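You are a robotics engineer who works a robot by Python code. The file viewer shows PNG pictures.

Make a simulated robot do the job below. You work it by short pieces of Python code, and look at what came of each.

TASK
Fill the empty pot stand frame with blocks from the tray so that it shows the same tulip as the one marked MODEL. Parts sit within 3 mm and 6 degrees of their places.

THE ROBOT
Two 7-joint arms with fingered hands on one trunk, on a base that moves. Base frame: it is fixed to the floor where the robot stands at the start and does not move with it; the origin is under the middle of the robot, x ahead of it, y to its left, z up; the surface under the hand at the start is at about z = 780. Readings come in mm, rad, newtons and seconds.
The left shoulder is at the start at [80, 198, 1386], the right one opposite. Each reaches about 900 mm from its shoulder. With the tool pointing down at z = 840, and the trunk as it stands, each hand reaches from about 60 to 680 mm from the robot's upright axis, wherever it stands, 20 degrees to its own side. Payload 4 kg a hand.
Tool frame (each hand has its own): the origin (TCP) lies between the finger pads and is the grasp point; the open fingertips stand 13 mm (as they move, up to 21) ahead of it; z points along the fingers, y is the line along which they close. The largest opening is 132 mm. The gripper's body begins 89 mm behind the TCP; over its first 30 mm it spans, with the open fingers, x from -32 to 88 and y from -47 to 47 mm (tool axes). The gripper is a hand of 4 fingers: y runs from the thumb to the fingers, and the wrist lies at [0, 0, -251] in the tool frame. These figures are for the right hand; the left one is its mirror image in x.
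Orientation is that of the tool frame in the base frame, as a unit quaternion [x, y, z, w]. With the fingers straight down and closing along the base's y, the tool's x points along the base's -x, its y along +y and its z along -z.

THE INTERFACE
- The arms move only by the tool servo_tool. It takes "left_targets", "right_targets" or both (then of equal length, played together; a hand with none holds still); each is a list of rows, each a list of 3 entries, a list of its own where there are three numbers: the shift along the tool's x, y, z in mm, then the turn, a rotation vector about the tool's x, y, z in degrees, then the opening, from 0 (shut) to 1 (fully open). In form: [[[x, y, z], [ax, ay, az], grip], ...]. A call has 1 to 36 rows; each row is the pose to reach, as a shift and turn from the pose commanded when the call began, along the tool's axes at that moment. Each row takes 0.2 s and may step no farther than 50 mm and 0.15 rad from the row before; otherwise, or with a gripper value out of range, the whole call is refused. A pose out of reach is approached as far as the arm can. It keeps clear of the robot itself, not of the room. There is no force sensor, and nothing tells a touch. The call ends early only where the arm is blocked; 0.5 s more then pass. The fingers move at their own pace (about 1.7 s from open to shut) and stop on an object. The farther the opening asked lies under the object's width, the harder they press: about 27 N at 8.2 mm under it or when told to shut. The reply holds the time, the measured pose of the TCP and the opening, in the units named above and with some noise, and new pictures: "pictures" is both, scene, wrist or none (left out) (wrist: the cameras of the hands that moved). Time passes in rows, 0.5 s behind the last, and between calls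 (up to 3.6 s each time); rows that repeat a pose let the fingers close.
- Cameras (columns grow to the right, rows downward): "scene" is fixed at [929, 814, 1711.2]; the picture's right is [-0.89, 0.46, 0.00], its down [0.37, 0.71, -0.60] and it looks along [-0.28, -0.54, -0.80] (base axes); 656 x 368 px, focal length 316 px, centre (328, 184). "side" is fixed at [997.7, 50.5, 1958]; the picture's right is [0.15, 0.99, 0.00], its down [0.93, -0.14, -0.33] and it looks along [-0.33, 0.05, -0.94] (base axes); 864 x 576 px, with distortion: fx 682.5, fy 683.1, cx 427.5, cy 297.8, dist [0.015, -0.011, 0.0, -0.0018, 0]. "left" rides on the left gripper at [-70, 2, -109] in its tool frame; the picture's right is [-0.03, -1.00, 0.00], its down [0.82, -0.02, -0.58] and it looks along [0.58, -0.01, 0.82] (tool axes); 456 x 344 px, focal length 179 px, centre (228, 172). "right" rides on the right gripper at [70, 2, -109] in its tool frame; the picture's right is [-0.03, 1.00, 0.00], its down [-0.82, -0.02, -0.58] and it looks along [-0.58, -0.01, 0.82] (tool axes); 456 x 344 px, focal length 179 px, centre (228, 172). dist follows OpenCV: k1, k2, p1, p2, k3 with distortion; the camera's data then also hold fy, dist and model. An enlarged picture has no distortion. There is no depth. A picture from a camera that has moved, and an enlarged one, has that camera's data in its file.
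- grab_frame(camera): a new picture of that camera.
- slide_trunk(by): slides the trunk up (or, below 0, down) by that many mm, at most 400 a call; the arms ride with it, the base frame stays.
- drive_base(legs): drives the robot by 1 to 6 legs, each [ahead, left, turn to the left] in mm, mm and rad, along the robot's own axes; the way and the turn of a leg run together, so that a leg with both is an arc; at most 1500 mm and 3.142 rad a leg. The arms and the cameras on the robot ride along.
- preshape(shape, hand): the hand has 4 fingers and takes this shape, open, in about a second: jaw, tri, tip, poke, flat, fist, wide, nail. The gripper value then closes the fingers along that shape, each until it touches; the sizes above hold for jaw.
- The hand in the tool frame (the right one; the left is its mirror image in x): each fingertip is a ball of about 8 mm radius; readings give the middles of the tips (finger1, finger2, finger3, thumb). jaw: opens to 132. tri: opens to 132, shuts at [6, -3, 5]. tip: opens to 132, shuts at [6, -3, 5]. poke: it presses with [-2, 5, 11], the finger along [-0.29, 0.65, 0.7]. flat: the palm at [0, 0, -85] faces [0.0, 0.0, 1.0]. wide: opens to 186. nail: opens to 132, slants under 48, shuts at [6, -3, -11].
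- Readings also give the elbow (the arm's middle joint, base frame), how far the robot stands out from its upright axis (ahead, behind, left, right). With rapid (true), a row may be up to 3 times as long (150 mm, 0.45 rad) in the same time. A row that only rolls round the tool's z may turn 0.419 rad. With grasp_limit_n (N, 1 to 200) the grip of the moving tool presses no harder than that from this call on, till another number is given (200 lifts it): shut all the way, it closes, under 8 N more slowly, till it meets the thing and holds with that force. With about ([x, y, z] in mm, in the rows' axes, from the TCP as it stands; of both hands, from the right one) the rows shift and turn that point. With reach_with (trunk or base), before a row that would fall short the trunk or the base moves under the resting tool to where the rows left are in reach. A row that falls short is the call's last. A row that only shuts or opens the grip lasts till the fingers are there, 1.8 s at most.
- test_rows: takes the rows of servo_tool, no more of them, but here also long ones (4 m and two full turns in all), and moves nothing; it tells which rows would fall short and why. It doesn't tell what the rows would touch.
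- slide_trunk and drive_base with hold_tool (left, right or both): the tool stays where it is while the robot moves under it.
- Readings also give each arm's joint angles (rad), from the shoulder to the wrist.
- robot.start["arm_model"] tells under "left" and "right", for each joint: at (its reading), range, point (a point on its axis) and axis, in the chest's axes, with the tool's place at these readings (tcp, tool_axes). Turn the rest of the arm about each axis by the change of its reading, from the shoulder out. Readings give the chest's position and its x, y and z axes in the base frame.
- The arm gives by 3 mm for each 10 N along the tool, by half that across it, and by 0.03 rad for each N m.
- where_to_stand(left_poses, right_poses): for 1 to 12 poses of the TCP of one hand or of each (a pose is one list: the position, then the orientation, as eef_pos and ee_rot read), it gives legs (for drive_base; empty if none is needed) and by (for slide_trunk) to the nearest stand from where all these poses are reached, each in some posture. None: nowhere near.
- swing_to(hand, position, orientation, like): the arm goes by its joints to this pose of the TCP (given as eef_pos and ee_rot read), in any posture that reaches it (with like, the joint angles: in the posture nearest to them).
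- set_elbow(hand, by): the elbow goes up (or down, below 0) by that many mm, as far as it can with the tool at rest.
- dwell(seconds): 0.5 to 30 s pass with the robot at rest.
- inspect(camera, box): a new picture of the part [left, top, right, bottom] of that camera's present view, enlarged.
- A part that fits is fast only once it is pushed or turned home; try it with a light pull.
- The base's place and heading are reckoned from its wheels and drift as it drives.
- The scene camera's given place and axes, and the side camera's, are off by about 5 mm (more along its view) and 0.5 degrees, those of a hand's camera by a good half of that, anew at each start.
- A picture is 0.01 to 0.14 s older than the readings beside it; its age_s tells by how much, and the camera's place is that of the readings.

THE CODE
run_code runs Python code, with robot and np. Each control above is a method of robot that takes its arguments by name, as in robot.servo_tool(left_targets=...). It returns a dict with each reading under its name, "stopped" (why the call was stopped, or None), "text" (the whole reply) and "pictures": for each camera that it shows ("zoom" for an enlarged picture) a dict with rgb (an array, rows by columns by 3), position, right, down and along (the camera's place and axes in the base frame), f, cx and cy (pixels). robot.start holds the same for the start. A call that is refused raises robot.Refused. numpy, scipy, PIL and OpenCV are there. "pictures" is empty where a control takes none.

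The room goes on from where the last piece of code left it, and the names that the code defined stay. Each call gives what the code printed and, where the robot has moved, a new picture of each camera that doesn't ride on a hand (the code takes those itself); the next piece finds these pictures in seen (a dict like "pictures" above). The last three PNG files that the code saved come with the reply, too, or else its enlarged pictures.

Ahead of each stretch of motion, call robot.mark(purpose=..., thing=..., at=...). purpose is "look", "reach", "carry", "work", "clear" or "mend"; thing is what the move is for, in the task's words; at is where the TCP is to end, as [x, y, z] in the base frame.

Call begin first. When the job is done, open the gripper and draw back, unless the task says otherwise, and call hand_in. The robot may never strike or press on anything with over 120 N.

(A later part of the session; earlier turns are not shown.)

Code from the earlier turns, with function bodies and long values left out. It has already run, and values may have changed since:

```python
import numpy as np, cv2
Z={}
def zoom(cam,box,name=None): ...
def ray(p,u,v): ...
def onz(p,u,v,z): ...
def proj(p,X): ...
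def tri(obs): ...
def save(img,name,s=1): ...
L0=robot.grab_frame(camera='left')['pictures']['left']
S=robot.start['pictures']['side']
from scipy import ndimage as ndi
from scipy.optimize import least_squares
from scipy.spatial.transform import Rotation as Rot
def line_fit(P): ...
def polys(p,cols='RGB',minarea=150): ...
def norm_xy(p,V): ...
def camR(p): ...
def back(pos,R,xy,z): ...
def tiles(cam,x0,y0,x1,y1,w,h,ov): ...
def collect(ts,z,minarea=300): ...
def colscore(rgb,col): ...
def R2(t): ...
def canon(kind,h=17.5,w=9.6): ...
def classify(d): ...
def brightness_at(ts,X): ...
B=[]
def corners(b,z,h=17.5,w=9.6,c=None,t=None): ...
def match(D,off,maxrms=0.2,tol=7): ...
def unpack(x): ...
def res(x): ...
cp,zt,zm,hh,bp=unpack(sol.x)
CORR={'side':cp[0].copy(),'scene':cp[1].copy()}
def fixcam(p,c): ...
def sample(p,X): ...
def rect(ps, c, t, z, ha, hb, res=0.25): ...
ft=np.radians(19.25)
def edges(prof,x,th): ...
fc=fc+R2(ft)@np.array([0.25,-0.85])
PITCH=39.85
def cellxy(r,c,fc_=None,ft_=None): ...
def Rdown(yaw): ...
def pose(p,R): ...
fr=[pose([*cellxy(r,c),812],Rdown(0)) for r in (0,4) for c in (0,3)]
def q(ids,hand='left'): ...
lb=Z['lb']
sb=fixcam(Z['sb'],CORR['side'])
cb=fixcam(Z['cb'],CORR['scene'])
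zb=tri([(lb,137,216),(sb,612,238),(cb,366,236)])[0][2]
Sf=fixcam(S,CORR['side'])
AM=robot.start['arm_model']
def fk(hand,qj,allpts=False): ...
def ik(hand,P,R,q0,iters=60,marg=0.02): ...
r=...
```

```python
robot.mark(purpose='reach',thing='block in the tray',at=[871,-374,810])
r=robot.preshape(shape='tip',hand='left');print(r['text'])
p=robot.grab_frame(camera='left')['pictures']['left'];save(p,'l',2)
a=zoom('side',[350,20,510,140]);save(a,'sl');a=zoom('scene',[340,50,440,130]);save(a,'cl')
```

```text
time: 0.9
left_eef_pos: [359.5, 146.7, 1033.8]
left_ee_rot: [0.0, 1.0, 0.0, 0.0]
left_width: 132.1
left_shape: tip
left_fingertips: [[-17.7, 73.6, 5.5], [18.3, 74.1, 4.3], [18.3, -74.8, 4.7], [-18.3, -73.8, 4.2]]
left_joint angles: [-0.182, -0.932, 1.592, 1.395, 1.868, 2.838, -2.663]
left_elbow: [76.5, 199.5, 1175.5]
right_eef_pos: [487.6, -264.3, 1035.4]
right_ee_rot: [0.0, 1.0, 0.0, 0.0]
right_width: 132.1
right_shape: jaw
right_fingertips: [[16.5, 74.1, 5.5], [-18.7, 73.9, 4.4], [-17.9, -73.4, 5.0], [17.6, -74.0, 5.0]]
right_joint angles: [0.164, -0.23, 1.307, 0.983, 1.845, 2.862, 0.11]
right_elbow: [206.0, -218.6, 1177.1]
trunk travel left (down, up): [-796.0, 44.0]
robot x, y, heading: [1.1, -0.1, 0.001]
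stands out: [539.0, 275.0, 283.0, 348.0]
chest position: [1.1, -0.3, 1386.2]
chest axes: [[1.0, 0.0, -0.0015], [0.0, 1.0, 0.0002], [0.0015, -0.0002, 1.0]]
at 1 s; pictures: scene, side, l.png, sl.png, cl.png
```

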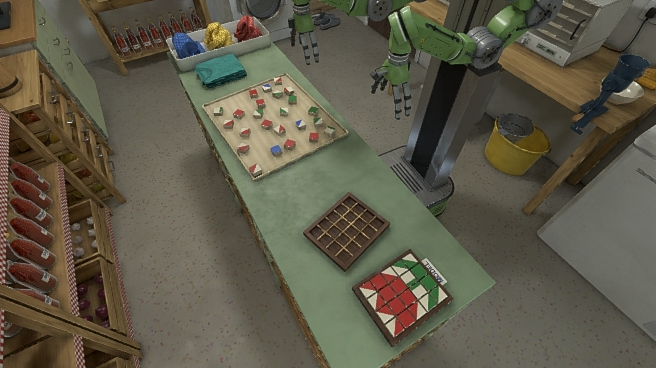

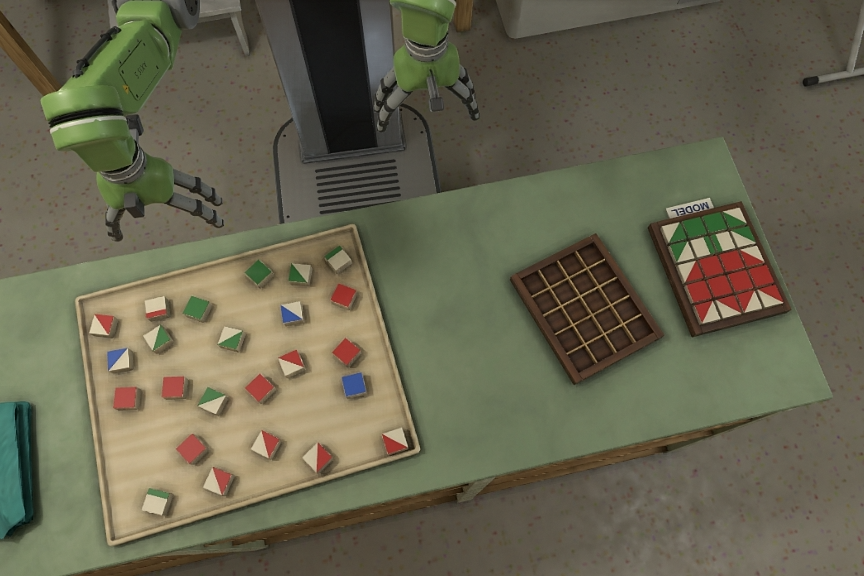

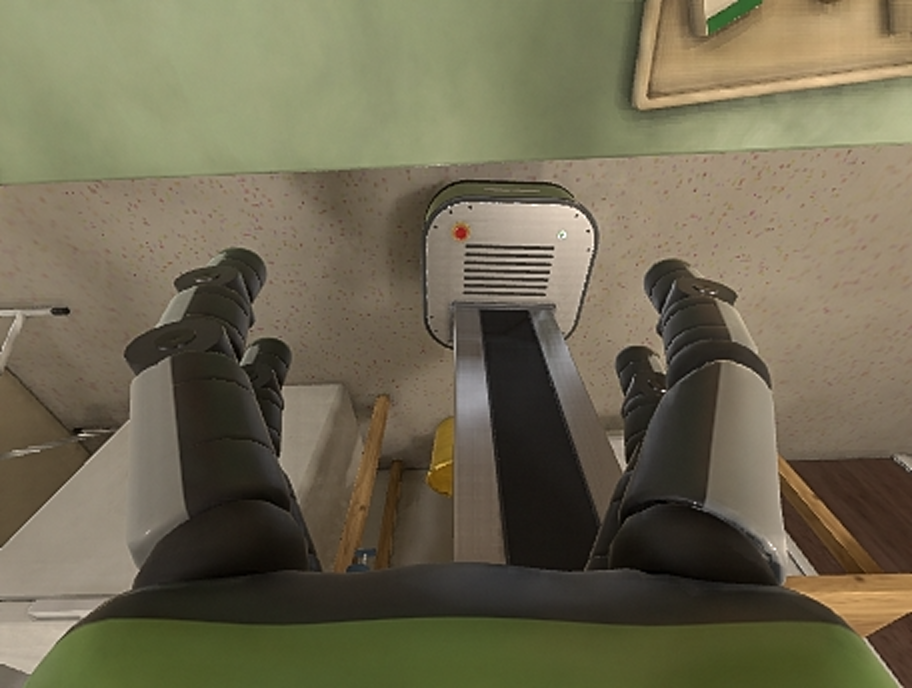

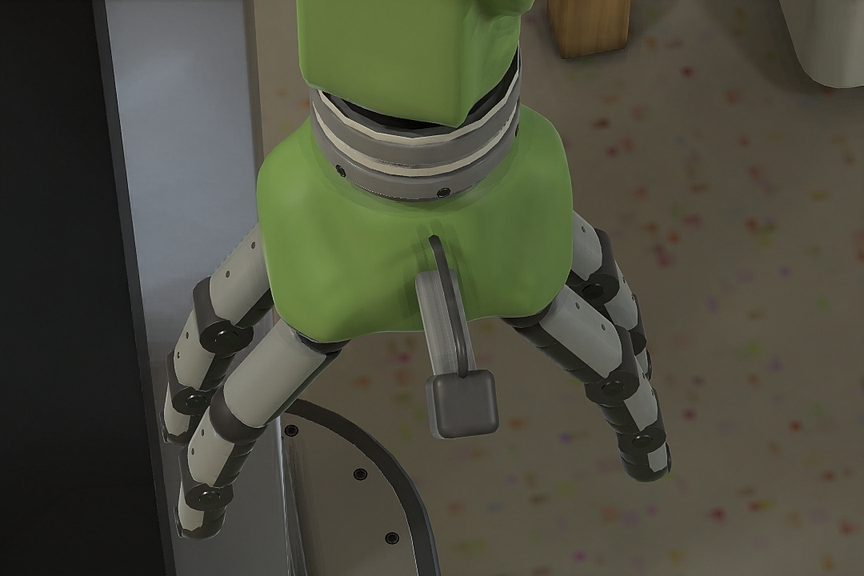

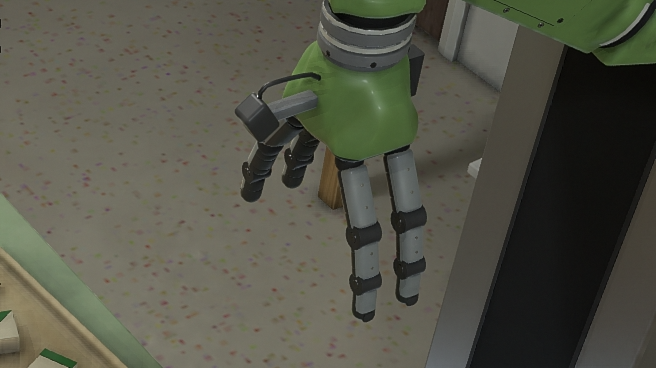

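```python
def leg_to(r,x,y,h):
    x0,y0,h0=r['robot x, y, heading'];th=h-h0;d=R2(-h0)@np.array([x-x0,y-y0])
    if abs(th)<1e-3: return [float(d[0]),float(d[1]),float(th)]
    V=np.array([[np.sin(th),-(1-np.cos(th))],[1-np.cos(th),np.sin(th)]])/th
    a=np.linalg.solve(V,d);return [float(a[0]),float(a[1]),float(th)]
print(r['left_ee_rot'],r['left_eef_pos'])
robot.mark(purpose='reach',thing='red block in the tray',at=[670,-45,808])
lg=leg_to(r,95,-25,np.radians(-48));print(lg)
r=robot.drive_base(legs=[lg]);print(r['stopped'],r['robot x, y, heading'],r['left_eef_pos'])
r=robot.slide_trunk(by=-160);print(r['text'])
p=robot.grab_frame(camera='left')['pictures']['left'];save(p,'l',2)
```

```text
[0.0, 1.0, 0.0, 0.0] [359.5, 146.7, 1033.8]
[98.78779171458551, 15.858112196233856, -0.8387580409572782]
None [94.2, -27.9, -0.843] [439.9, -198.3, 1034.9]
time: 5.8
left_eef_pos: [440.4, -197.2, 874.5]
left_ee_rot: [0.41, 0.912, 0.001, -0.001]
left_width: 132.1
left_shape: tip
left_fingertips: [[-17.7, 73.6, 5.5], [18.3, 74.1, 4.3], [18.3, -74.8, 4.7], [-18.3, -73.8, 4.2]]
left_joint angles: [-0.182, -0.918, 1.566, 1.412, 1.852, 2.854, -2.677]
left_elbow: [293.9, 50.1, 1014.1]
right_eef_pos: [218.5, -567.8, 875.0]
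right_ee_rot: [0.409, 0.912, 0.001, 0.0]
right_width: 132.1
right_shape: jaw
right_fingertips: [[16.5, 74.1, 5.5], [-18.7, 73.9, 4.4], [-17.9, -73.4, 5.0], [17.6, -74.0, 5.0]]
right_joint angles: [0.166, -0.222, 1.272, 1.014, 1.829, 2.88, 0.093]
right_elbow: [66.5, -322.5, 1013.7]
trunk travel left (down, up): [-636.0, 204.0]
robot x, y, heading: [94.2, -27.8, -0.843]
stands out: [538.0, 275.0, 283.0, 348.0]
chest position: [94.2, -26.8, 1229.3]
chest axes: [[0.6644, -0.7474, -0.0017], [0.7474, 0.6644, 0.0003], [0.0009, -0.0014, 1.0]]
at 6 s; pictures: scene, side, l.png
```

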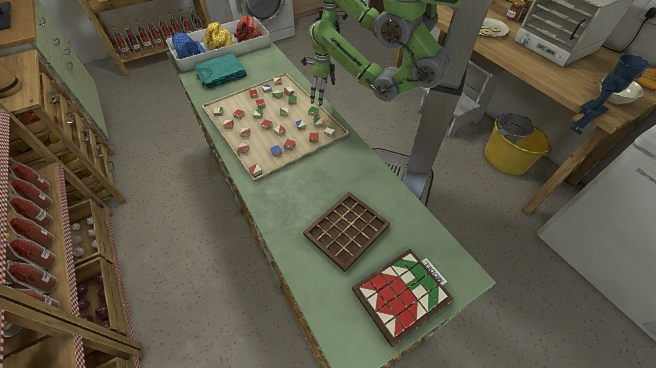

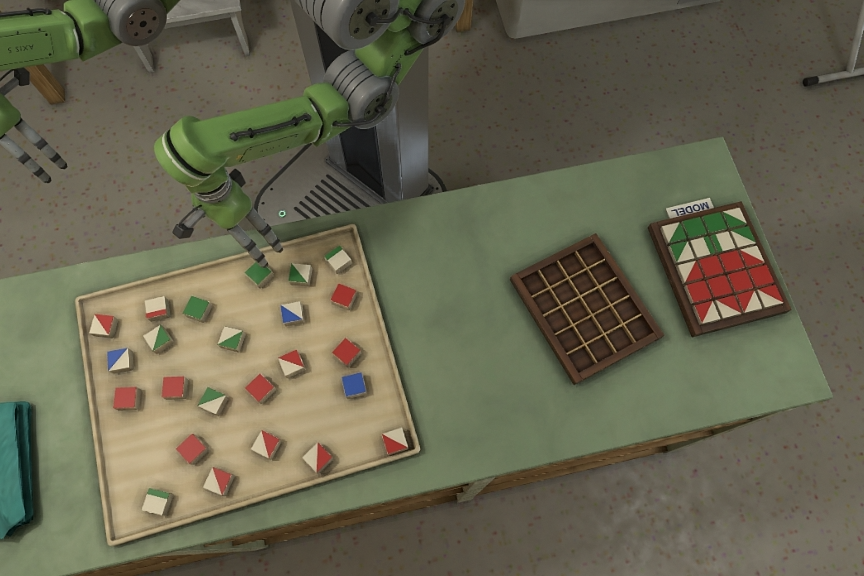

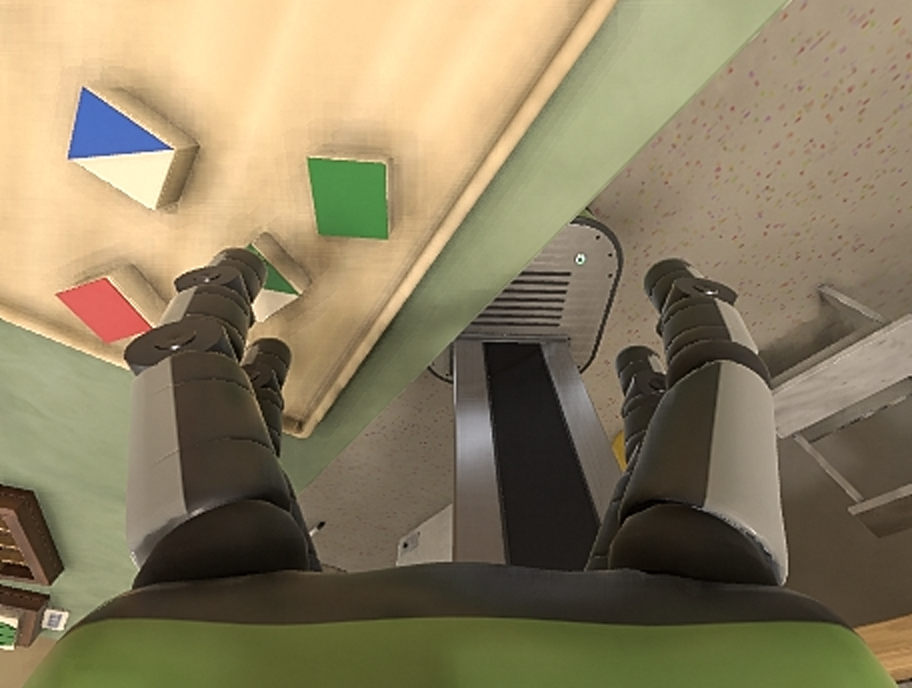

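```python
ZT=float(zt)
for b in B: b['z']=float(zm if b['model'] else zt);b['where']='model' if b['model'] else 'tray'
HH=17.42
MOUNT=np.zeros(6)
STAND=0;TST={0:np.zeros(6)}   # map -> readings frame: shift xyz, rotvec, about PIV
PIV=np.array([650,0,805.])
def m2r(X,s=None,T=None):
    T=TST[STAND if s is None else s] if T is None else T
    return (np.asarray(X,float)-PIV)@Rot.from_rotvec(T[3:]).as_matrix().T+PIV+T[:3]
def r2m(X,s=None):
    T=TST[STAND if s is None else s]
    return (np.asarray(X,float)-PIV-T[:3])@Rot.from_rotvec(T[3:]).as_matrix()+PIV
def zoom_at(p,uv,cam='left',pad=0.25,minw=76):
    H,W=p['rgb'].shape[:2];lo=uv.min(0);hi=uv.max(0);c=(lo+hi)/2
    w=max(minw,(hi-lo)[0]*(1+2*pad),(hi-lo)[1]*(1+2*pad)*W/H);w=min(w,W);h=w*H/W
    x=np.clip(c[0]-w/2,0,W-w);y=np.clip(c[1]-h/2,0,H-h)
    return zoom(cam,[int(x),int(y),int(min(W,x+w)),int(min(H,y+h))])
VIEWS=[]
def observe(tol=10,verbose=True,skip=()):
    p=robot.grab_frame(camera='left')['pictures']['left'];pf=fixcam(p,MOUNT);obs=[];poss=[p['position']];Rs=[camR(p)]
    for i,b in enumerate(B):
        if b['where'] not in ('tray',) or i in skip: continue
        C=m2r(corners(b,b['z'],HH,9.5));d=(C-pf['position'])@pf['along']
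        if d.min()<40 or np.linalg.norm(C[0]-pf['position'])>420: continue
        uv=proj(pf,C)
        if uv.min()<4 or uv[:,0].max()>452 or uv[:,1].max()>280: continue
        z=zoom_at(p,uv,pad=0.45);poss.append(z['position']);Rs.append(camR(z))
        for q in polys(z,b['col'],200):
            if len(q['V'])!=len(C) or q['rms']>0.3: continue
            xy=norm_xy(z,q['V']);X=back(pf['position'],camR(pf),xy,C[0,2])
            dd=np.linalg.norm((C-C.mean(0))[:,None]-(X-X.mean(0))[None],axis=2)
            if np.linalg.norm(X.mean(0)-C.mean(0))<tol and dd.min(1).max()<2.2:
                obs.append((i,xy[dd.argmin(1)],corners(b,b['z'],HH,9.5)))
                if verbose: print('  blk',i,(X.mean(0)-C.mean(0))[:2],round(dd.min(1).max(),2))
    v=dict(stand=STAND,pos=np.mean(poss,0),R=Rot.from_matrix(np.array(Rs)).mean().as_matrix(),obs=obs,p=p)
    if verbose: print('pos spread',np.std(poss,0))
    if obs: VIEWS.append(v)
    return v
v=observe(tol=16)
def toolpose(r): return np.array(r['left_eef_pos'],float),Rot.from_quat(r['left_ee_rot']).as_matrix()
def yawof(R): return np.arctan2(R[1,0],R[0,0])
def wrap(a): return (a+np.pi)%(2*np.pi)-np.pi
def rows_from(P0,R0,poses):
    return [[[float(a) for a in R0.T@(P-P0)],[float(a) for a in np.degrees(Rot.from_matrix(R0.T@R).as_rotvec())],float(g)] for P,R,g in poses]
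P0,R0=toolpose(r);y0=yawof(R0);print(np.degrees(y0))
ps=[(P0+(np.array([670,-45,850])-P0)*s,Rdown(y0+s*np.radians(179.8)),0.42) for s in np.linspace(0.1,1,10)]
print(robot.test_rows(left_targets=rows_from(P0,R0,ps))['text'])
g=robot.grab_frame(camera='left');print(g.keys())
```

```text
blk 3 [-4.39  2.35] 0.18
  blk 4 [-3.84  2.08] 0.24
  blk 5 [-3.33  2.81] 0.7
pos spread [0. 0. 0.]
131.5863881003957
left hand would fall short: row 4, 5, 6, 7, 8, 9, 10 (row 4: the arm would meet the robot's body; short by 25.0 mm and 0.279 rad; another posture of the arm reaches the last pose; with reach_with the robot looks for a place from which the rows are in reach)
left fingertips at the last pose, as now bent (base frame): [[602.0, -80.0, 845.0], [626.0, -107.0, 845.0], [737.0, -9.0, 845.0], [713.0, 18.0, 845.0]]
dict_keys(['stopped', 'text', 'taken', 'pictures'])
at 6 s; pictures: scene, side, 089_zoom.png, 090_zoom.png, 091_zoom.png
```

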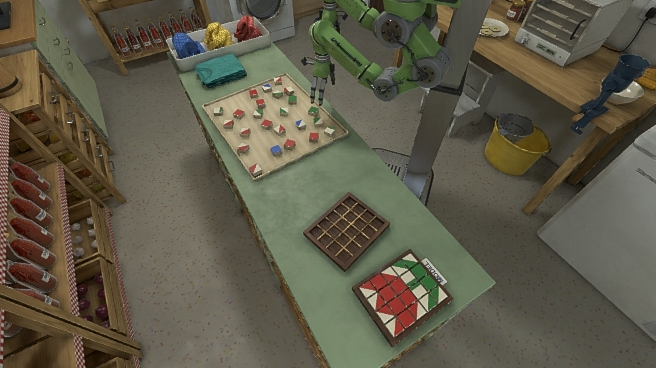

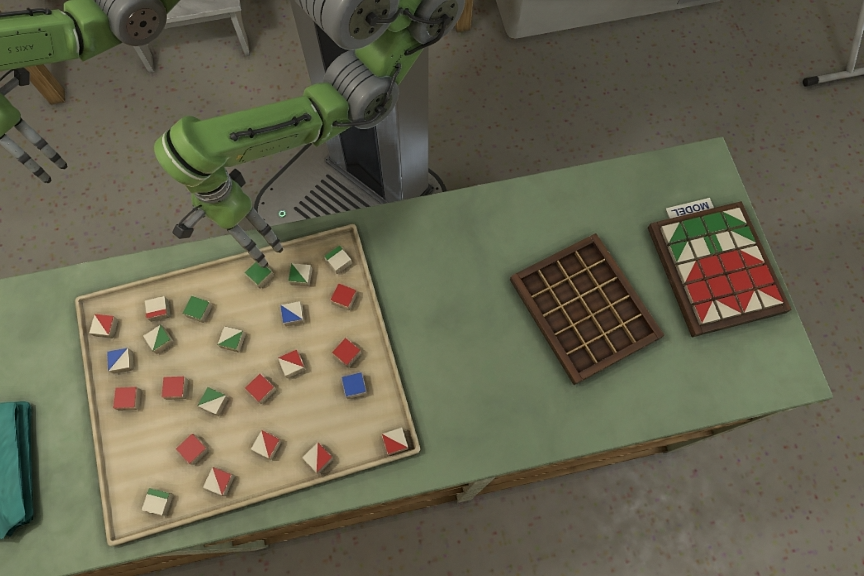

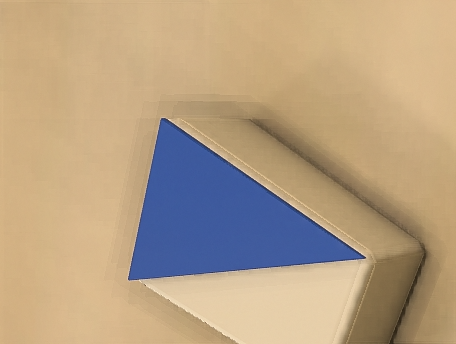

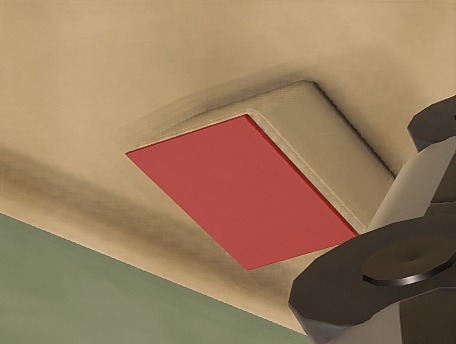

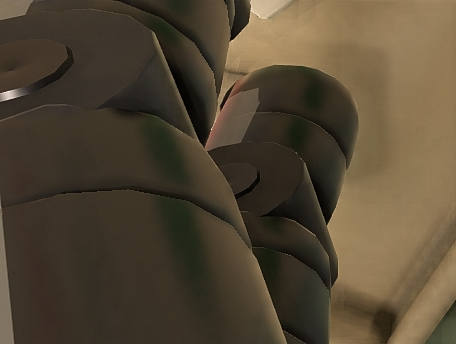

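```python
def test(wps,n=None,g=0.42,short=False):
    P0,R0=toolpose(r);ps=[];Pa,ya=P0,yawof(R0)
    for P,dy in wps:
        P=np.array(P,float);m=max(1,int(np.ceil(max(np.linalg.norm(P-Pa)/110,abs(np.radians(dy))/0.9))))
        for s in np.linspace(0,1,m+1)[1:]: ps.append((Pa+(P-Pa)*s,Rdown(ya+s*np.radians(dy)),g))
        Pa=P;ya+=np.radians(dy)
    t=robot.test_rows(left_targets=rows_from(P0,R0,ps))['text'].split('\n')[0]
    print(len(ps),t[:230]);return t
test([([670,-45,850],0)])
test([([440,-197,874],90)])
test([([440,-197,874],180)])
test([([560,-250,860],90),([670,-45,850],90)])
test([([600,-250,860],90),([700,-100,850],90),([670,-45,850],0)])
for c in [(2,2),(0,3),(0,0),(4,3)]:
    test([([600,-250,860],90),([700,-100,850],90),([740,150,850],0),([*cellxy(*c),850],0),([*cellxy(*c),808],0)])
for i in (6,2,3,5,12):
    print(i);test([([600,-250,860],90),([700,-100,850],90),([*B[i]['c'],850],0),([*B[i]['c'],808],0)])
```

```text
3 left hand would fall short: row 1, 2, 3 (row 1: the arm would meet the robot's body; short by 7.0 mm and 0.0 rad; another posture of the arm reaches the last pose; with reach_with the robot looks for a place from which the rows ar
2 every row is in reach
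4 left hand would fall short: row 4 (row 4: joint 3, 7 at its end (1 is at the shoulder); short by 2.0 mm and 2.635 rad; another posture of the arm reaches the last pose; with reach_with the robot looks for a place from which the ro
5 left hand would fall short: row 5 (row 5: joint 3, 7 at its end (1 is at the shoulder); short by 43.0 mm and 3.107 rad; another posture of the arm reaches the last pose; with reach_with the robot looks for a place from which the r
5 left hand would fall short: row 4, 5 (row 4: joint 3, 7 at its end (1 is at the shoulder); short by 48.0 mm and 2.915 rad; another posture of the arm reaches the last pose; with reach_with the robot looks for a place from which th
11 left hand would fall short: row 4, 5, 6, 7, 8, 9, 10, 11 (row 4: joint 3, 7 at its end (1 is at the shoulder); short by 48.0 mm and 2.915 rad; another posture of the arm reaches the last pose; with reach_with the robot looks for a
11 left hand would fall short: row 4, 5, 6, 7, 8, 9, 10, 11 (row 4: joint 3, 7 at its end (1 is at the shoulder); short by 48.0 mm and 2.915 rad; another posture of the arm reaches the last pose; with reach_with the robot looks for a
10 left hand would fall short: row 4, 5, 6, 7, 8, 9, 10 (row 4: joint 3, 7 at its end (1 is at the shoulder); short by 48.0 mm and 2.915 rad; another posture of the arm reaches the last pose; with reach_with the robot looks for a pla
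11 left hand would fall short: row 4, 5, 6, 7, 8, 9, 10, 11 (row 4: joint 3, 7 at its end (1 is at the shoulder); short by 48.0 mm and 2.915 rad; another posture of the arm reaches the last pose; with reach_with the robot looks for a
6
7 left hand would fall short: row 4, 5, 6, 7 (row 4: joint 3, 7 at its end (1 is at the shoulder); short by 48.0 mm and 2.915 rad; the last pose is in reach with the trunk moved by 50.0 mm; with reach_with the robot looks for a plac
2
7 left hand would fall short: row 4, 5, 6, 7 (row 4: joint 3, 7 at its end (1 is at the shoulder); short by 48.0 mm and 2.915 rad; another posture of the arm reaches the last pose; with reach_with the robot looks for a place from wh
3
7 left hand would fall short: row 4, 5, 6, 7 (row 4: joint 3, 7 at its end (1 is at the shoulder); short by 48.0 mm and 2.915 rad; another posture of the arm reaches the last pose; with reach_with the robot looks for a place from wh
5
7 left hand would fall short: row 4, 5, 6, 7 (row 4: joint 3, 7 at its end (1 is at the shoulder); short by 48.0 mm and 2.915 rad; another posture of the arm reaches the last pose; with reach_with the robot looks for a place from wh
12
6 left hand would fall short: row 4, 5, 6 (row 4: joint 3, 7 at its end (1 is at the shoulder); short by 48.0 mm and 2.915 rad; another posture of the arm reaches the last pose; with reach_with the robot looks for a place from which
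at 6 s; pictures: scene, side
```

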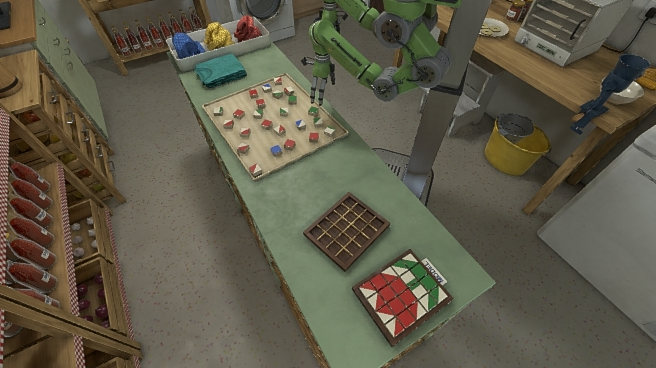

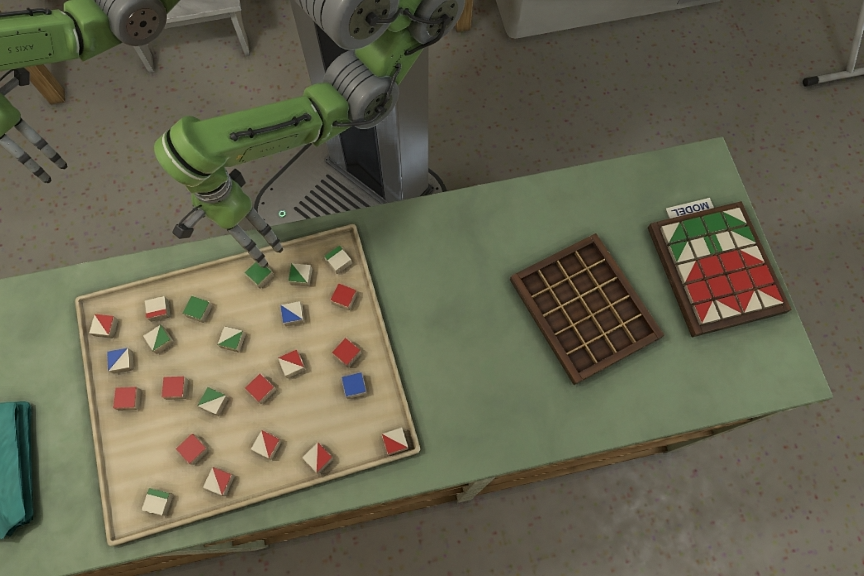

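```python
def rows_from(P0,R0,poses):
    out=[];prev=np.zeros(3)
    for P,R,g in poses:
        v=Rot.from_matrix(R0.T@R).as_rotvec();n=np.linalg.norm(v)
        ax=v/n if n>1e-9 else np.array([0,0,1.])
        v=min([ax*(n+2*np.pi*k) for k in (-2,-1,0,1)],key=lambda w:np.linalg.norm(w-prev));prev=v
        out.append([[float(a) for a in R0.T@(P-P0)],[float(a) for a in np.degrees(v)],float(g)])
    return out
test([([560,-250,860],90),([670,-45,850],89)])
test([([600,-250,860],90),([700,-100,850],89),([670,-45,850],0)])
for c in [(2,2),(0,3),(0,0),(4,3)]:
    test([([600,-250,860],90),([700,-100,850],89),([740,150,850],0),([*cellxy(*c),850],0),([*cellxy(*c),808],0)])
for i in (6,2,3,5,12):
    print(i);test([([600,-250,860],90),([700,-100,850],89),([*B[i]['c'],850],0),([*B[i]['c'],808],0)])
```

```text
5 every row is in reach
5 every row is in reach
11 every row is in reach
11 every row is in reach
10 every row is in reach
11 every row is in reach
6
7 left hand would fall short: row 6, 7 (row 6: the arm would meet the robot's body; short by 84.0 mm and 0.0 rad; the last pose is in reach with the trunk moved by 50.0 mm; with reach_with the robot looks for a place from which the 
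2
7 left hand would fall short: row 6 (row 6: the arm would meet the robot's body; short by 45.0 mm and 0.0 rad; another posture of the arm reaches the last pose; with reach_with the robot looks for a place from which the rows are in 
3
7 every row is in reach
5
7 left hand would fall short: row 6 (row 6: the arm would meet the robot's body; short by 24.0 mm and 0.0 rad; another posture of the arm reaches the last pose; with reach_with the robot looks for a place from which the rows are in 
12
6 every row is in reach
at 6 s; pictures: scene, side
```

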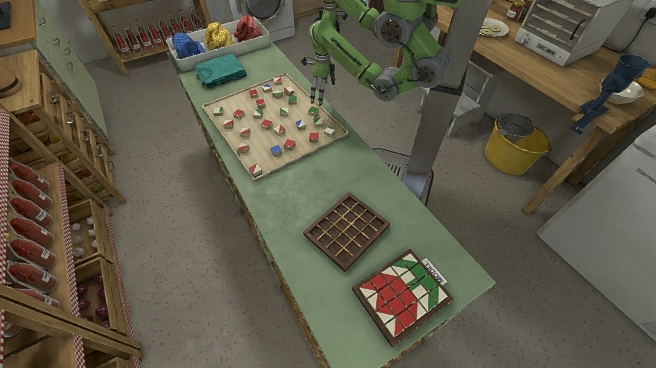

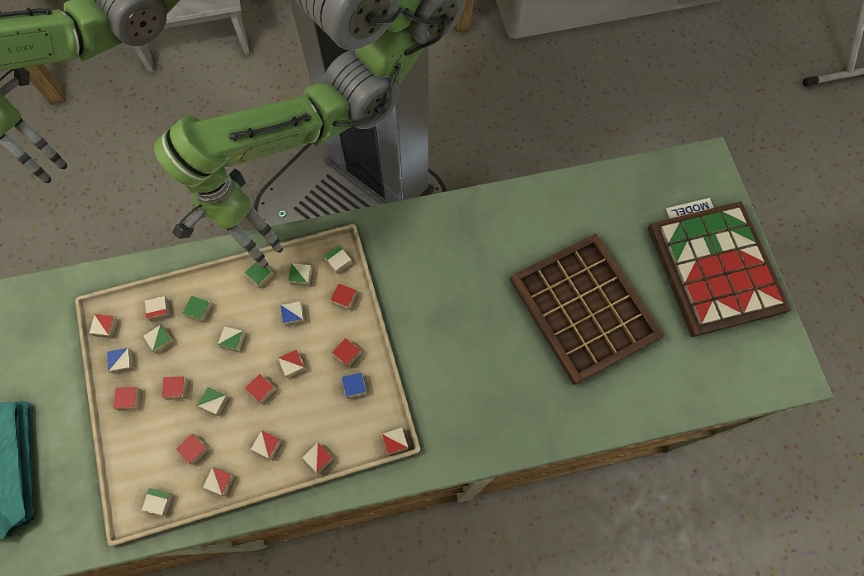

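```python
from scipy.interpolate import CubicSpline
def ease(n):
    # shares of the way for n rows: soft start and end
    if n==1: return np.array([1.])
    w=np.ones(n)
    if n>=4: w[0]=0.55;w[-1]=0.4;w[-2]=0.8
    elif n==3: w[-1]=0.5
    else: w[-1]=0.6
    return np.cumsum(w)/w.sum()
def chaikin(P,k=4):
    P=np.array(P,float)
    for _ in range(k):
        if len(P)<3: break
        Q=[P[0]]
        for i in range(len(P)-1):
            if i>0: Q.append(0.75*P[i]+0.25*P[i+1])
            if i<len(P)-2: Q.append(0.25*P[i]+0.75*P[i+1])
        Q.append(P[-1]);P=np.array(Q)
    return P
def path_rows(pts,y0,dy,g,step=47,roll=0.36):
    C=chaikin(pts);s=np.r_[0,np.cumsum(np.linalg.norm(np.diff(C,axis=0),axis=1))];L=s[-1]
    n=1
    while True:
        e=ease(n);m=np.diff(np.r_[0,e]).max()
        if m*L<=step and m*abs(dy)<=roll: break
        n+=1
    return [(np.array([np.interp(u*L,s,C[:,k]) for k in range(3)]),Rdown(y0+u*dy),g) for u in e]
def run(poses,base=None,**kw):
    global r
    P0,R0=toolpose(r) if base is None else base
    r=robot.servo_tool(left_targets=rows_from(P0,R0,poses),**kw)
    P,R=toolpose(r)
    print('t',r['time'],'stopped',r['stopped'],'err',P-poses[-1][0],np.degrees(Rot.from_matrix(R@poses[-1][1].T).as_rotvec()),'w',r['left_width'],'q',r['left_joint angles'])
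    return r
P0,R0=toolpose(r);y0=yawof(R0)
tgt=np.array([*(B[15]['c']+[-4,2.3]),850]);dy=wrap(B[15]['t']+np.pi-y0);print(np.degrees(dy))
ps=path_rows([P0,[575,-215,862],tgt],y0,dy,0.39)
robot.mark(purpose='reach',thing='red block in the tray',at=[float(tgt[0]),float(tgt[1]),808])
run(ps,base=(P0,Rdown(y0)),pictures='wrist');print(r['left_fingertips'])
save(r['pictures']['left'],'l',2)
```

```text
86.78955124452717
Traceback (most recent call last):
  File "code19", line 40, in <module>
    run(ps,base=(P0,Rdown(y0)),pictures='wrist');print(r['left_fingertips'])
    ~~~^^^^^^^^^^^^^^^^^^^^^^^^^^^^^^^^^^^^^^^^^
  File "code19", line 32, in run
    r=robot.servo_tool(left_targets=rows_from(P0,R0,poses),**kw)
Refused: row 2 steps farther than a row can; nothing moved
at 6 s; pictures: scene, side
```

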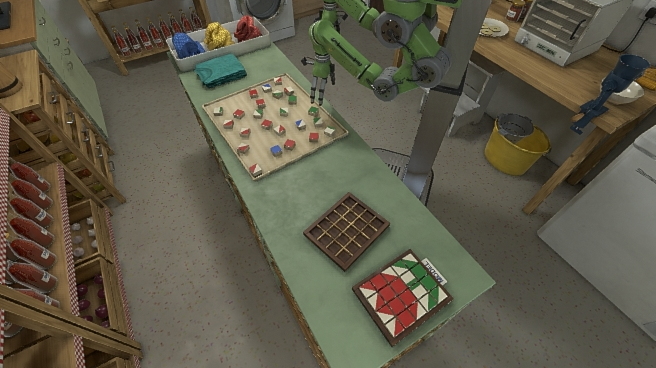

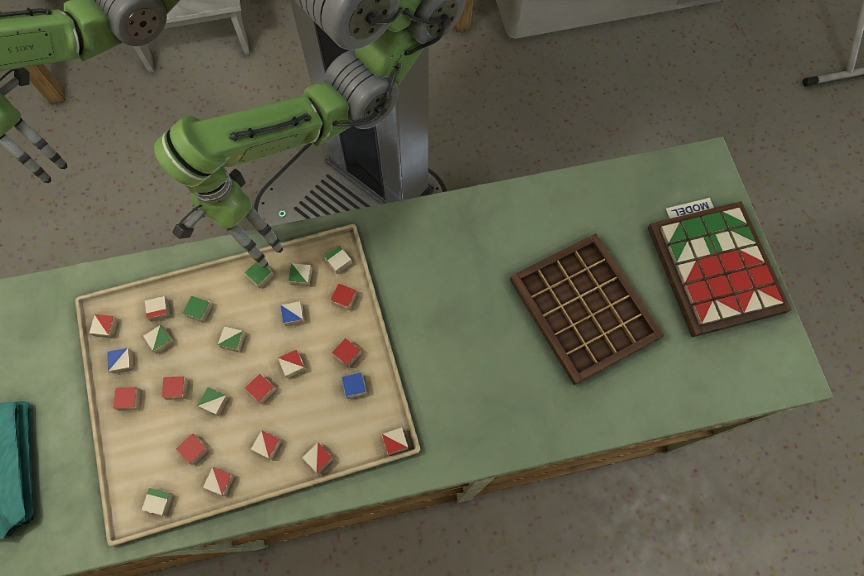

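```python
path_rows.__defaults__=(47,0.145)
ps=path_rows([P0,[575,-215,862],tgt],y0,dy,0.39);print(len(ps))
run(ps,base=(P0,Rdown(y0)),pictures='wrist');print(r['left_fingertips'])
save(r['pictures']['left'],'l',2)
```

```text
12
t 9.1 stopped None err [-1.46  0.84 -0.3 ] [-0.22 -0.08 -0.09] w 51.5 q [0.319, 0.087, 0.963, 0.908, 2.119, 2.553, -1.403]
[[-19.9, 33.7, 4.9], [18.2, 33.5, 4.4], [18.3, -34.2, 4.4], [-17.0, -34.2, 5.5]]
at 9 s; pictures: scene, side, l.png
```

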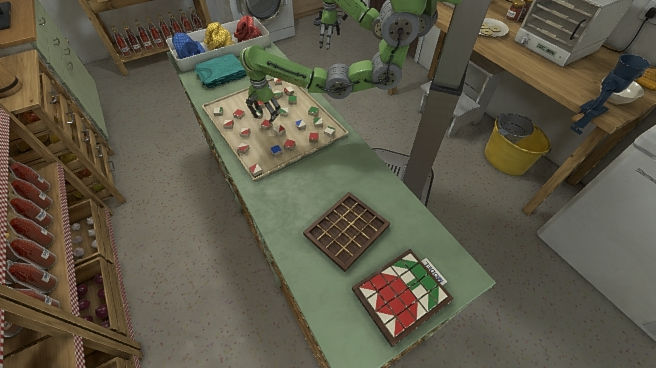

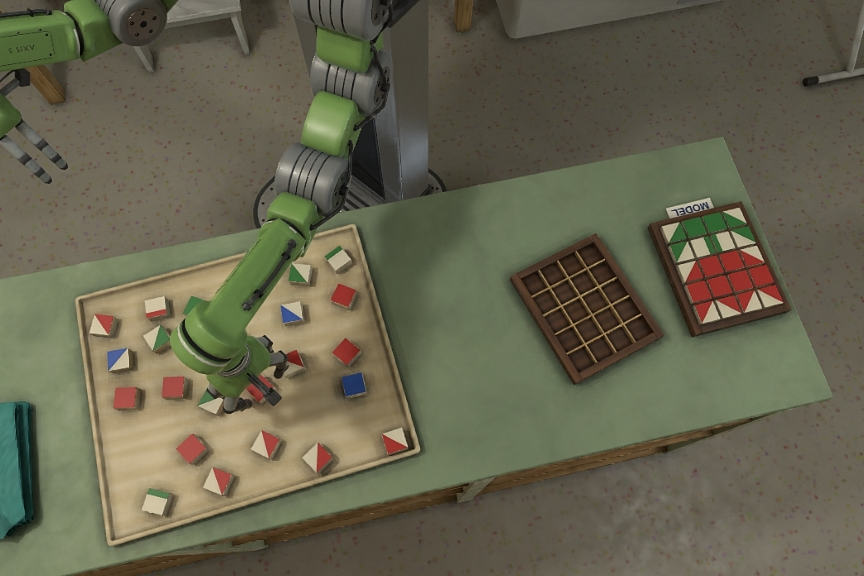

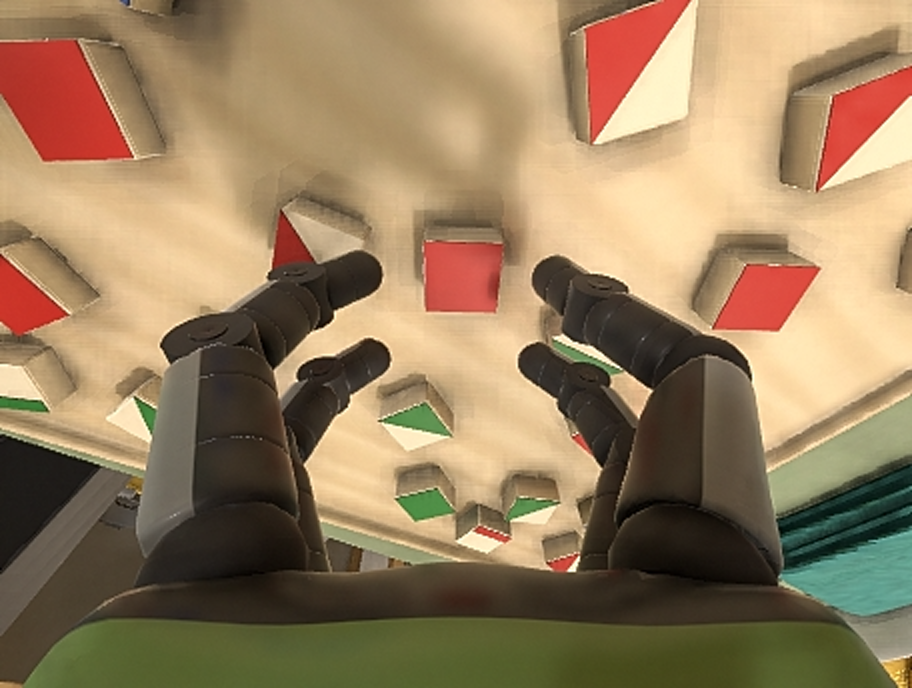

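```python
TST[0][:3]=[-4,2.3,0]
v=observe(tol=10)
def calib(verbose=True):
    global MOUNT
    sts=sorted(set(v['stand'] for v in VIEWS));n=len(VIEWS)
    def res(x):
        m=x[:6];T=x[6:6+6*len(sts)].reshape(-1,6);E=x[6+6*len(sts):].reshape(n,6);out=[m[:3]/3,m[3:]/np.radians(0.3)]
        for k in range(len(sts)): out+=[T[k,:3]/[20,20,5],T[k,3:]/np.radians([0.3,0.3,1.5])]
        for v,e in zip(VIEWS,E):
            out+=[e[:3]/0.45,e[3:]/0.002]
            R=Rot.from_rotvec(e[3:]).as_matrix()@v['R']@Rot.from_rotvec(m[3:]).as_matrix();pos=v['pos']+v['R']@m[:3]+e[:3]
            C=np.vstack([o[2] for o in v['obs']]);xy=np.vstack([o[1] for o in v['obs']])
            Q=(m2r(C,T=T[sts.index(v['stand'])])-pos)@R
            out.append(((Q[:,:2]/Q[:,2:]-xy)*Q[:,2:]/0.25).ravel())
        return np.concatenate(out)
    x0=np.r_[MOUNT,np.concatenate([TST[s] for s in sts]),np.zeros(6*n)]
    s=least_squares(res,x0,loss='soft_l1',x_scale='jac');MOUNT=s.x[:6].copy()
    for k,st in enumerate(sts): TST[st]=s.x[6+6*k:12+6*k].copy()
    sd=np.sqrt(np.diag(np.linalg.inv(s.jac.T@s.jac)))
    if verbose:
        print('mount',MOUNT[:3],np.degrees(MOUNT[3:]),'sd',sd[:3],np.degrees(sd[3:6]),'rms',round(res(s.x).std(),2))
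        for k,st in enumerate(sts): print('stand',st,TST[st][:3],np.degrees(TST[st][3:]),'sd',sd[6+6*k:9+6*k])
        print('last view err',s.x[-6:-3],np.degrees(s.x[-3:]))
    return s
s=calib()
p=v['p'];P,R=toolpose(r)
tips=np.array(r['left_fingertips'])
za=zoom('left',[150,110,226,200]);zb_=zoom('left',[236,110,312,200]);zc=zoom('left',[193,105,269,162])
ims=[]
for z in (za,zb_):
    zf=fixcam(z,MOUNT);im=z['rgb'].copy()
    for t in tips:
        X=P+R@t;u=proj(zf,X);rad=zf['f']*8/((X-zf['position'])@zf['along'])
        cv2.circle(im,(int(u[0]),int(u[1])),int(rad),(0,255,255),1)
    ims.append(im)
save(np.hstack(ims),'tips',1.8);save(zc,'blk',2)
```

```text
blk 0 [-2.92 -3.73] 0.94
  blk 1 [-2.67 -3.1 ] 0.66
  blk 8 [-2.21 -3.98] 1.22
  blk 11 [-1.62 -2.81] 0.55
  blk 15 [-0.8  -2.79] 0.25
  blk 18 [-1.03 -3.38] 0.41
pos spread [0. 0. 0.]
mount [-0.41 -0.32 -0.22] [0.19 0.11 0.09] sd [0.8  1.77 2.21] [0.14 0.22 0.26] rms 0.89
stand 0 [-3.    0.73  0.03] [-0.04 -0.09 -0.27] sd [0.67 0.71 2.64]
last view err [-0.01  0.01 -0.02] [ 0.02 -0.02 -0.05]
at 9 s; pictures: tips.png, blk.png
```

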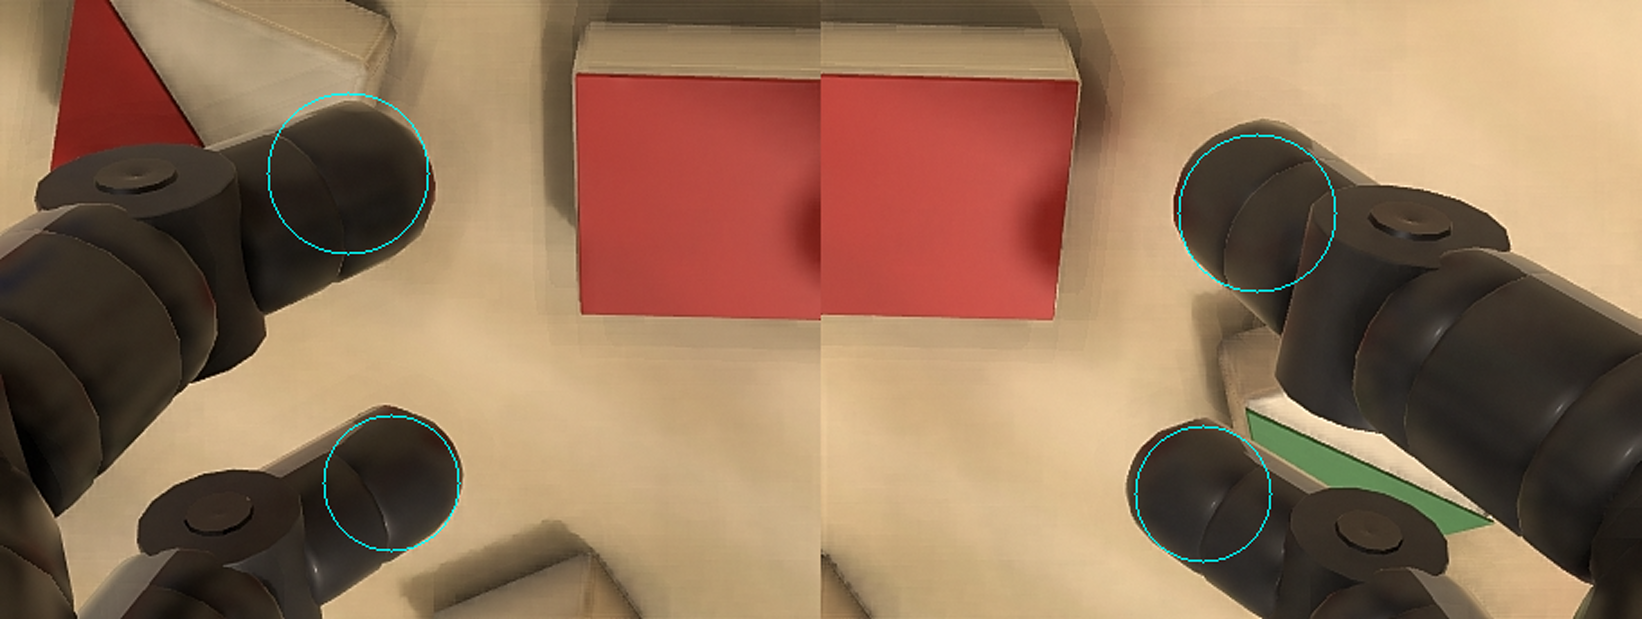

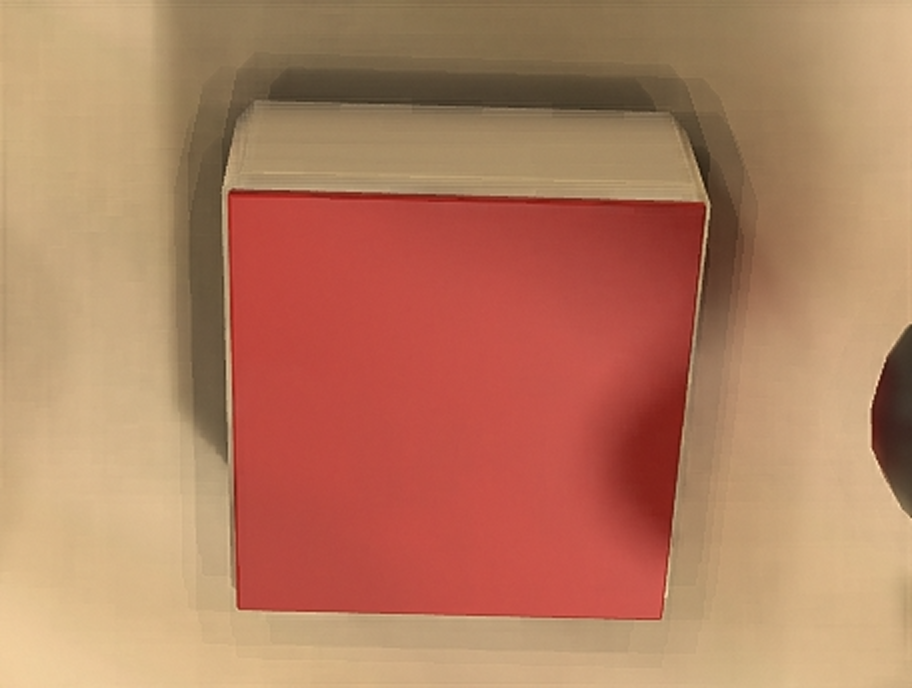

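```python
print('reply cam',r['pictures']['left']['position'],'later',v['pos'])
def mount_nom(rr,p):
    P,R=toolpose(rr);return R.T@(p['position']-P),R.T@camR(p)
a1,b1=mount_nom(robot.start,robot.start['pictures']['left']);a2,b2=mount_nom(r,r['pictures']['left'])
print(a1,a2,np.degrees(Rot.from_matrix(b1.T@b2).as_rotvec()))
MP=(a1+a2)/2;MR=Rot.from_matrix([b1,b2]).mean().as_matrix()
def tool_from_cam(p):
    R=camR(p)@MR.T;return p['position']-R@MP,R
def cam_in_tool(p,m=None):
    m=MOUNT if m is None else m
    R=MR@Rot.from_rotvec(m[3:]).as_matrix();q=dict(p);q.update(position=MP+MR@m[:3],right=R[:,0],down=R[:,1],along=R[:,2]);return q
def tip_outline(p,tip,angs):
    q=cam_in_tool(p);u=proj(q,tip);rad=q['f']*8/((tip-q['position'])@q['along']);G=p['rgb'].astype(np.float32).sum(2);out=[]
    for a in np.radians(angs):
        d=np.array([np.cos(a),-np.sin(a)]);ss=np.linspace(0.7,1.45,90)*rad;pts=u+ss[:,None]*d
        val=ndi.map_coordinates(G,[pts[:,1]-0.5,pts[:,0]-0.5],order=1,mode='nearest');g=np.gradient(ndi.gaussian_filter1d(val,1.5));k=np.argmax(g)
        if 1<k<88 and val[min(k+12,89)]>1.5*val[max(k-12,0)]: out.append(pts[k])
    return np.array(out)
TO=[];ims=[]
for nm,pp,w in (('open',L0,74.0),('open',VIEWS[0]['p'],74.0),('half',None,33.75)):
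    for sx in (-1,1):
        for sy in (1,-1):
            p=pp if pp is not None else (za if sy>0 else zb_)
            tip=np.array([18*sx,w*sy,5.]);angs=np.arange(-10,100,6) if nm=='open' else np.arange(-50,85,6)
            if sy<0: angs=180-angs
            o=tip_outline(p,tip,angs)
            if len(o)<8: continue
            xy=norm_xy(p,o);D=np.c_[xy,np.ones(len(xy))];D/=np.linalg.norm(D,axis=1)[:,None];TO.append((tip,D))
            q=cam_in_tool(p);Dw=D@camR(q).T
            dist=np.linalg.norm(np.cross(tip-q['position'],Dw),axis=1);print(nm,tip,len(o),dist[::3])
def res(x):
    m=np.r_[x[:3],MOUNT[3:]+x[3:6]];q=cam_in_tool(L0,m);R=camR(q);out=[x[:3]/3,x[3:6]/np.radians(0.2),[(x[6]-8)/0.5],x[7:]/0.5]
    for k,(tip,D) in enumerate(TO): out.append((np.linalg.norm(np.cross(tip+x[7+3*k:10+3*k]-q['position'],D@R.T),axis=1)-x[6])/0.3)
    return np.concatenate(out)
s=least_squares(res,np.r_[MOUNT[:3],0,0,0,8,np.zeros(3*len(TO))],loss='soft_l1')
print(s.x[:3],np.degrees(s.x[3:6]),s.x[6],np.sqrt(np.diag(np.linalg.inv(s.jac.T@s.jac)))[:3]);print(s.x[7:].reshape(-1,3));print('in tool axes',MR@s.x[:3],'was',MR@MOUNT[:3])
MT=s.x[:3].copy()
```

```text
reply cam [ 759.2 -149.3  958.2] later [ 759.2 -149.3  958.2]
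[ -70.22    1.9  -108.26] [ -69.73    1.77 -108.6 ] [ 0.1   0.1  -0.11]
open [-18.  74.   5.] 19 [7.91 8.03 8.34 8.61 8.43 8.49 8.26]
open [-18. -74.   5.] 19 [8.42 8.7  8.63 8.64 8.35 8.11 8.32]
open [18. 74.  5.] 19 [8.27 8.22 8.16 8.02 7.93 7.94 7.87]
open [ 18. -74.   5.] 19 [8.51 8.37 8.22 8.07 7.98 7.6  7.47]
open [-18.  74.   5.] 11 [10.44  9.54  8.14  8.38]
open [-18. -74.   5.] 19 [8.35 8.57 8.56 8.57 8.35 8.11 8.44]
open [18. 74.  5.] 19 [7.83 8.15 7.97 8.02 7.93 7.94 7.8 ]
open [ 18. -74.   5.] 19 [8.19 8.37 8.22 8.   7.65 7.66 7.47]
half [-18.    33.75   5.  ] 23 [7.25 7.69 7.74 8.16 8.25 8.36 8.27 8.5 ]
half [-18.   -33.75   5.  ] 23 [7.86 7.96 8.13 8.34 8.3  8.5  8.41 8.38]
half [18.   33.75  5.  ] 23 [7.74 7.77 7.85 8.03 7.97 8.07 8.12 8.09]
half [ 18.   -33.75   5.  ] 23 [8.22 8.31 8.4  8.57 8.5  8.4  8.32 8.15]
[-0.25  0.23 -0.99] [ 0.1  -0.   -0.08] 7.87668320861132 [0.54 0.57 0.42]
[[-0.32  0.09  0.09]
 [-0.22  0.12  0.15]
 [ 0.36 -0.09 -0.2 ]
 [ 0.43  0.04 -0.2 ]
 [-0.21 -1.6   0.4 ]
 [-0.24  0.07  0.11]
 [ 0.3   0.04 -0.23]
 [ 0.42 -0.04 -0.24]
 [-0.39 -0.06  0.18]
 [-0.24  0.11  0.1 ]
 [ 0.08 -0.09 -0.04]
 [ 0.14  0.35 -0.05]]
in tool axes [-0.38  0.26 -0.94] was [-0.38  0.42  0.01]
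at 9 s; pictures: none, as the robot has not moved
```

```python
def calib(verbose=True):
    global MOUNT
    sts=sorted(set(v['stand'] for v in VIEWS));n=len(VIEWS)
    def res(x):
        m=x[:6];T=x[6:6+6*len(sts)].reshape(-1,6);E=x[6+6*len(sts):].reshape(n,6);out=[(m[:3]-MT)/0.4,m[3:]/np.radians(0.3)]
        for k in range(len(sts)): out+=[T[k,:3]/[20,20,5],T[k,3:]/np.radians([0.3,0.3,1.5])]
        for v,e in zip(VIEWS,E):
            out+=[e[:3]/0.45,e[3:]/0.002]
            R=Rot.from_rotvec(e[3:]).as_matrix()@v['R']@Rot.from_rotvec(m[3:]).as_matrix();pos=v['pos']+v['R']@m[:3]+e[:3]
            C=np.vstack([o[2] for o in v['obs']]);xy=np.vstack([o[1] for o in v['obs']])
            Q=(m2r(C,T=T[sts.index(v['stand'])])-pos)@R
            out.append(((Q[:,:2]/Q[:,2:]-xy)*Q[:,2:]/0.25).ravel())
        return np.concatenate(out)
    x0=np.r_[MOUNT,np.concatenate([TST[s] for s in sts]),np.zeros(6*n)]
    s=least_squares(res,x0,loss='soft_l1',x_scale='jac');MOUNT=s.x[:6].copy()
    for k,st in enumerate(sts): TST[st]=s.x[6+6*k:12+6*k].copy()
    if verbose:
        print('mount',MOUNT[:3],np.degrees(MOUNT[3:]),'rms',round(res(s.x).std(),2))
        for k,st in enumerate(sts): print('stand',st,TST[st][:3],np.degrees(TST[st][3:]))
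        print('last view err',s.x[-6:-3],np.degrees(s.x[-3:]))
calib()
def tool_guess(p):
    P,R=tool_from_cam(p);return r2m(P),Rot.from_rotvec(TST[STAND][3:]).as_matrix().T@R
def cam_of(P,R):
    return P+R@(MP+MR@MOUNT[:3]),R@MR@Rot.from_rotvec(MOUNT[3:]).as_matrix()
def locate(v,focus=None):
    # pose of the tool in the map from the blocks that it sees
    P0,R0=tool_guess(v['p'])
    if not v['obs']: return P0,R0
    C=np.vstack([o[2] for o in v['obs']]);xy=np.vstack([o[1] for o in v['obs']])
    sg=np.concatenate([[0.08 if o[0]==focus else 0.25]*len(o[1]) for o in v['obs']])[:,None]
    def res(x):
        pos,R=cam_of(P0+x[:3],Rot.from_rotvec(x[3:]).as_matrix()@R0);Q=(C-pos)@R
        return np.r_[x[:3]/[2,2,0.7],x[3:]/[0.003,0.003,0.006],((Q[:,:2]/Q[:,2:]-xy)*Q[:,2:]/sg).ravel()]
    s=least_squares(res,np.zeros(6),loss='soft_l1',x_scale='jac')
    print('locate: off the readings by',s.x[:3],np.degrees(s.x[3:]),'n',len(v['obs']),'rms',round(res(s.x).std(),2))
    return P0+s.x[:3],Rot.from_rotvec(s.x[3:]).as_matrix()@R0
Pm,Rm=locate(v,15);b=B[15]
DEC=0.55;TIPZ=4.7;BH=19.0
def near_yaw(t,y): return y+(t-y+np.pi/4)%(np.pi/2)-np.pi/4
gy=near_yaw(b['t'],yawof(Rm));G=np.array([*b['c'],b['z']-DEC-2.5+TIPZ])
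print('tool',Pm,np.degrees(yawof(Rm)),'goal',G,np.degrees(gy))
Rg=Rdown(gy);gO=50/132;gC=32.5/132
ps=[(np.r_[G[:2],Pm[2]+(G[2]-Pm[2])*u],Rg,gO) for u in (0.35,0.75,1.0)]+[(G,Rg,gO),(G,Rg,gC)]
run(ps,base=(Pm,Rm),pictures='wrist');print(r['left_fingertips'])
v2=observe(skip=(15,));P2,R2_=locate(v2);print(P2-G,np.degrees(Rot.from_matrix(R2_@Rg.T).as_rotvec()))
save(r['pictures']['left'],'l',2);save(zoom('left',[165,105,305,210]),'blk',2)
```

```text
mount [-0.3   0.23 -0.99] [0.19 0.1  0.09] rms 0.89
stand 0 [-2.99  0.67  1.01] [-0.04 -0.08 -0.27]
last view err [-0.04 -0.   -0.02] [ 0.02 -0.02 -0.05]
locate: off the readings by [-0.04  0.12  0.04] [ 0.04 -0.02 -0.04] n 6 rms 1.15
tool [ 709.63 -194.82  848.62] -141.4145195514255 goal [ 711.16 -197.44  807.34] -141.62406065507707
t 11.6 stopped None err [-2.66 -0.96  1.96] [-0.04  0.11  0.05] w 33.5 q [0.314, 0.124, 0.808, 0.951, 2.227, 2.409, -1.288]
[[-18.7, 24.4, 4.5], [18.8, 24.0, 4.6], [18.2, -24.1, 4.9], [-18.9, -24.1, 5.3]]
  blk 2 [3.09 0.02] 0.83
  blk 11 [ 1.91 -0.29] 0.54
pos spread [0. 0. 0.]
locate: off the readings by [-2.69 -0.17 -0.45] [ 0.22  0.05 -0.03] n 2 rms 1.39
[-1.83 -1.62  0.38] [0.33 0.02 0.1 ]
at 12 s; pictures: scene, side, l.png, blk.png
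```

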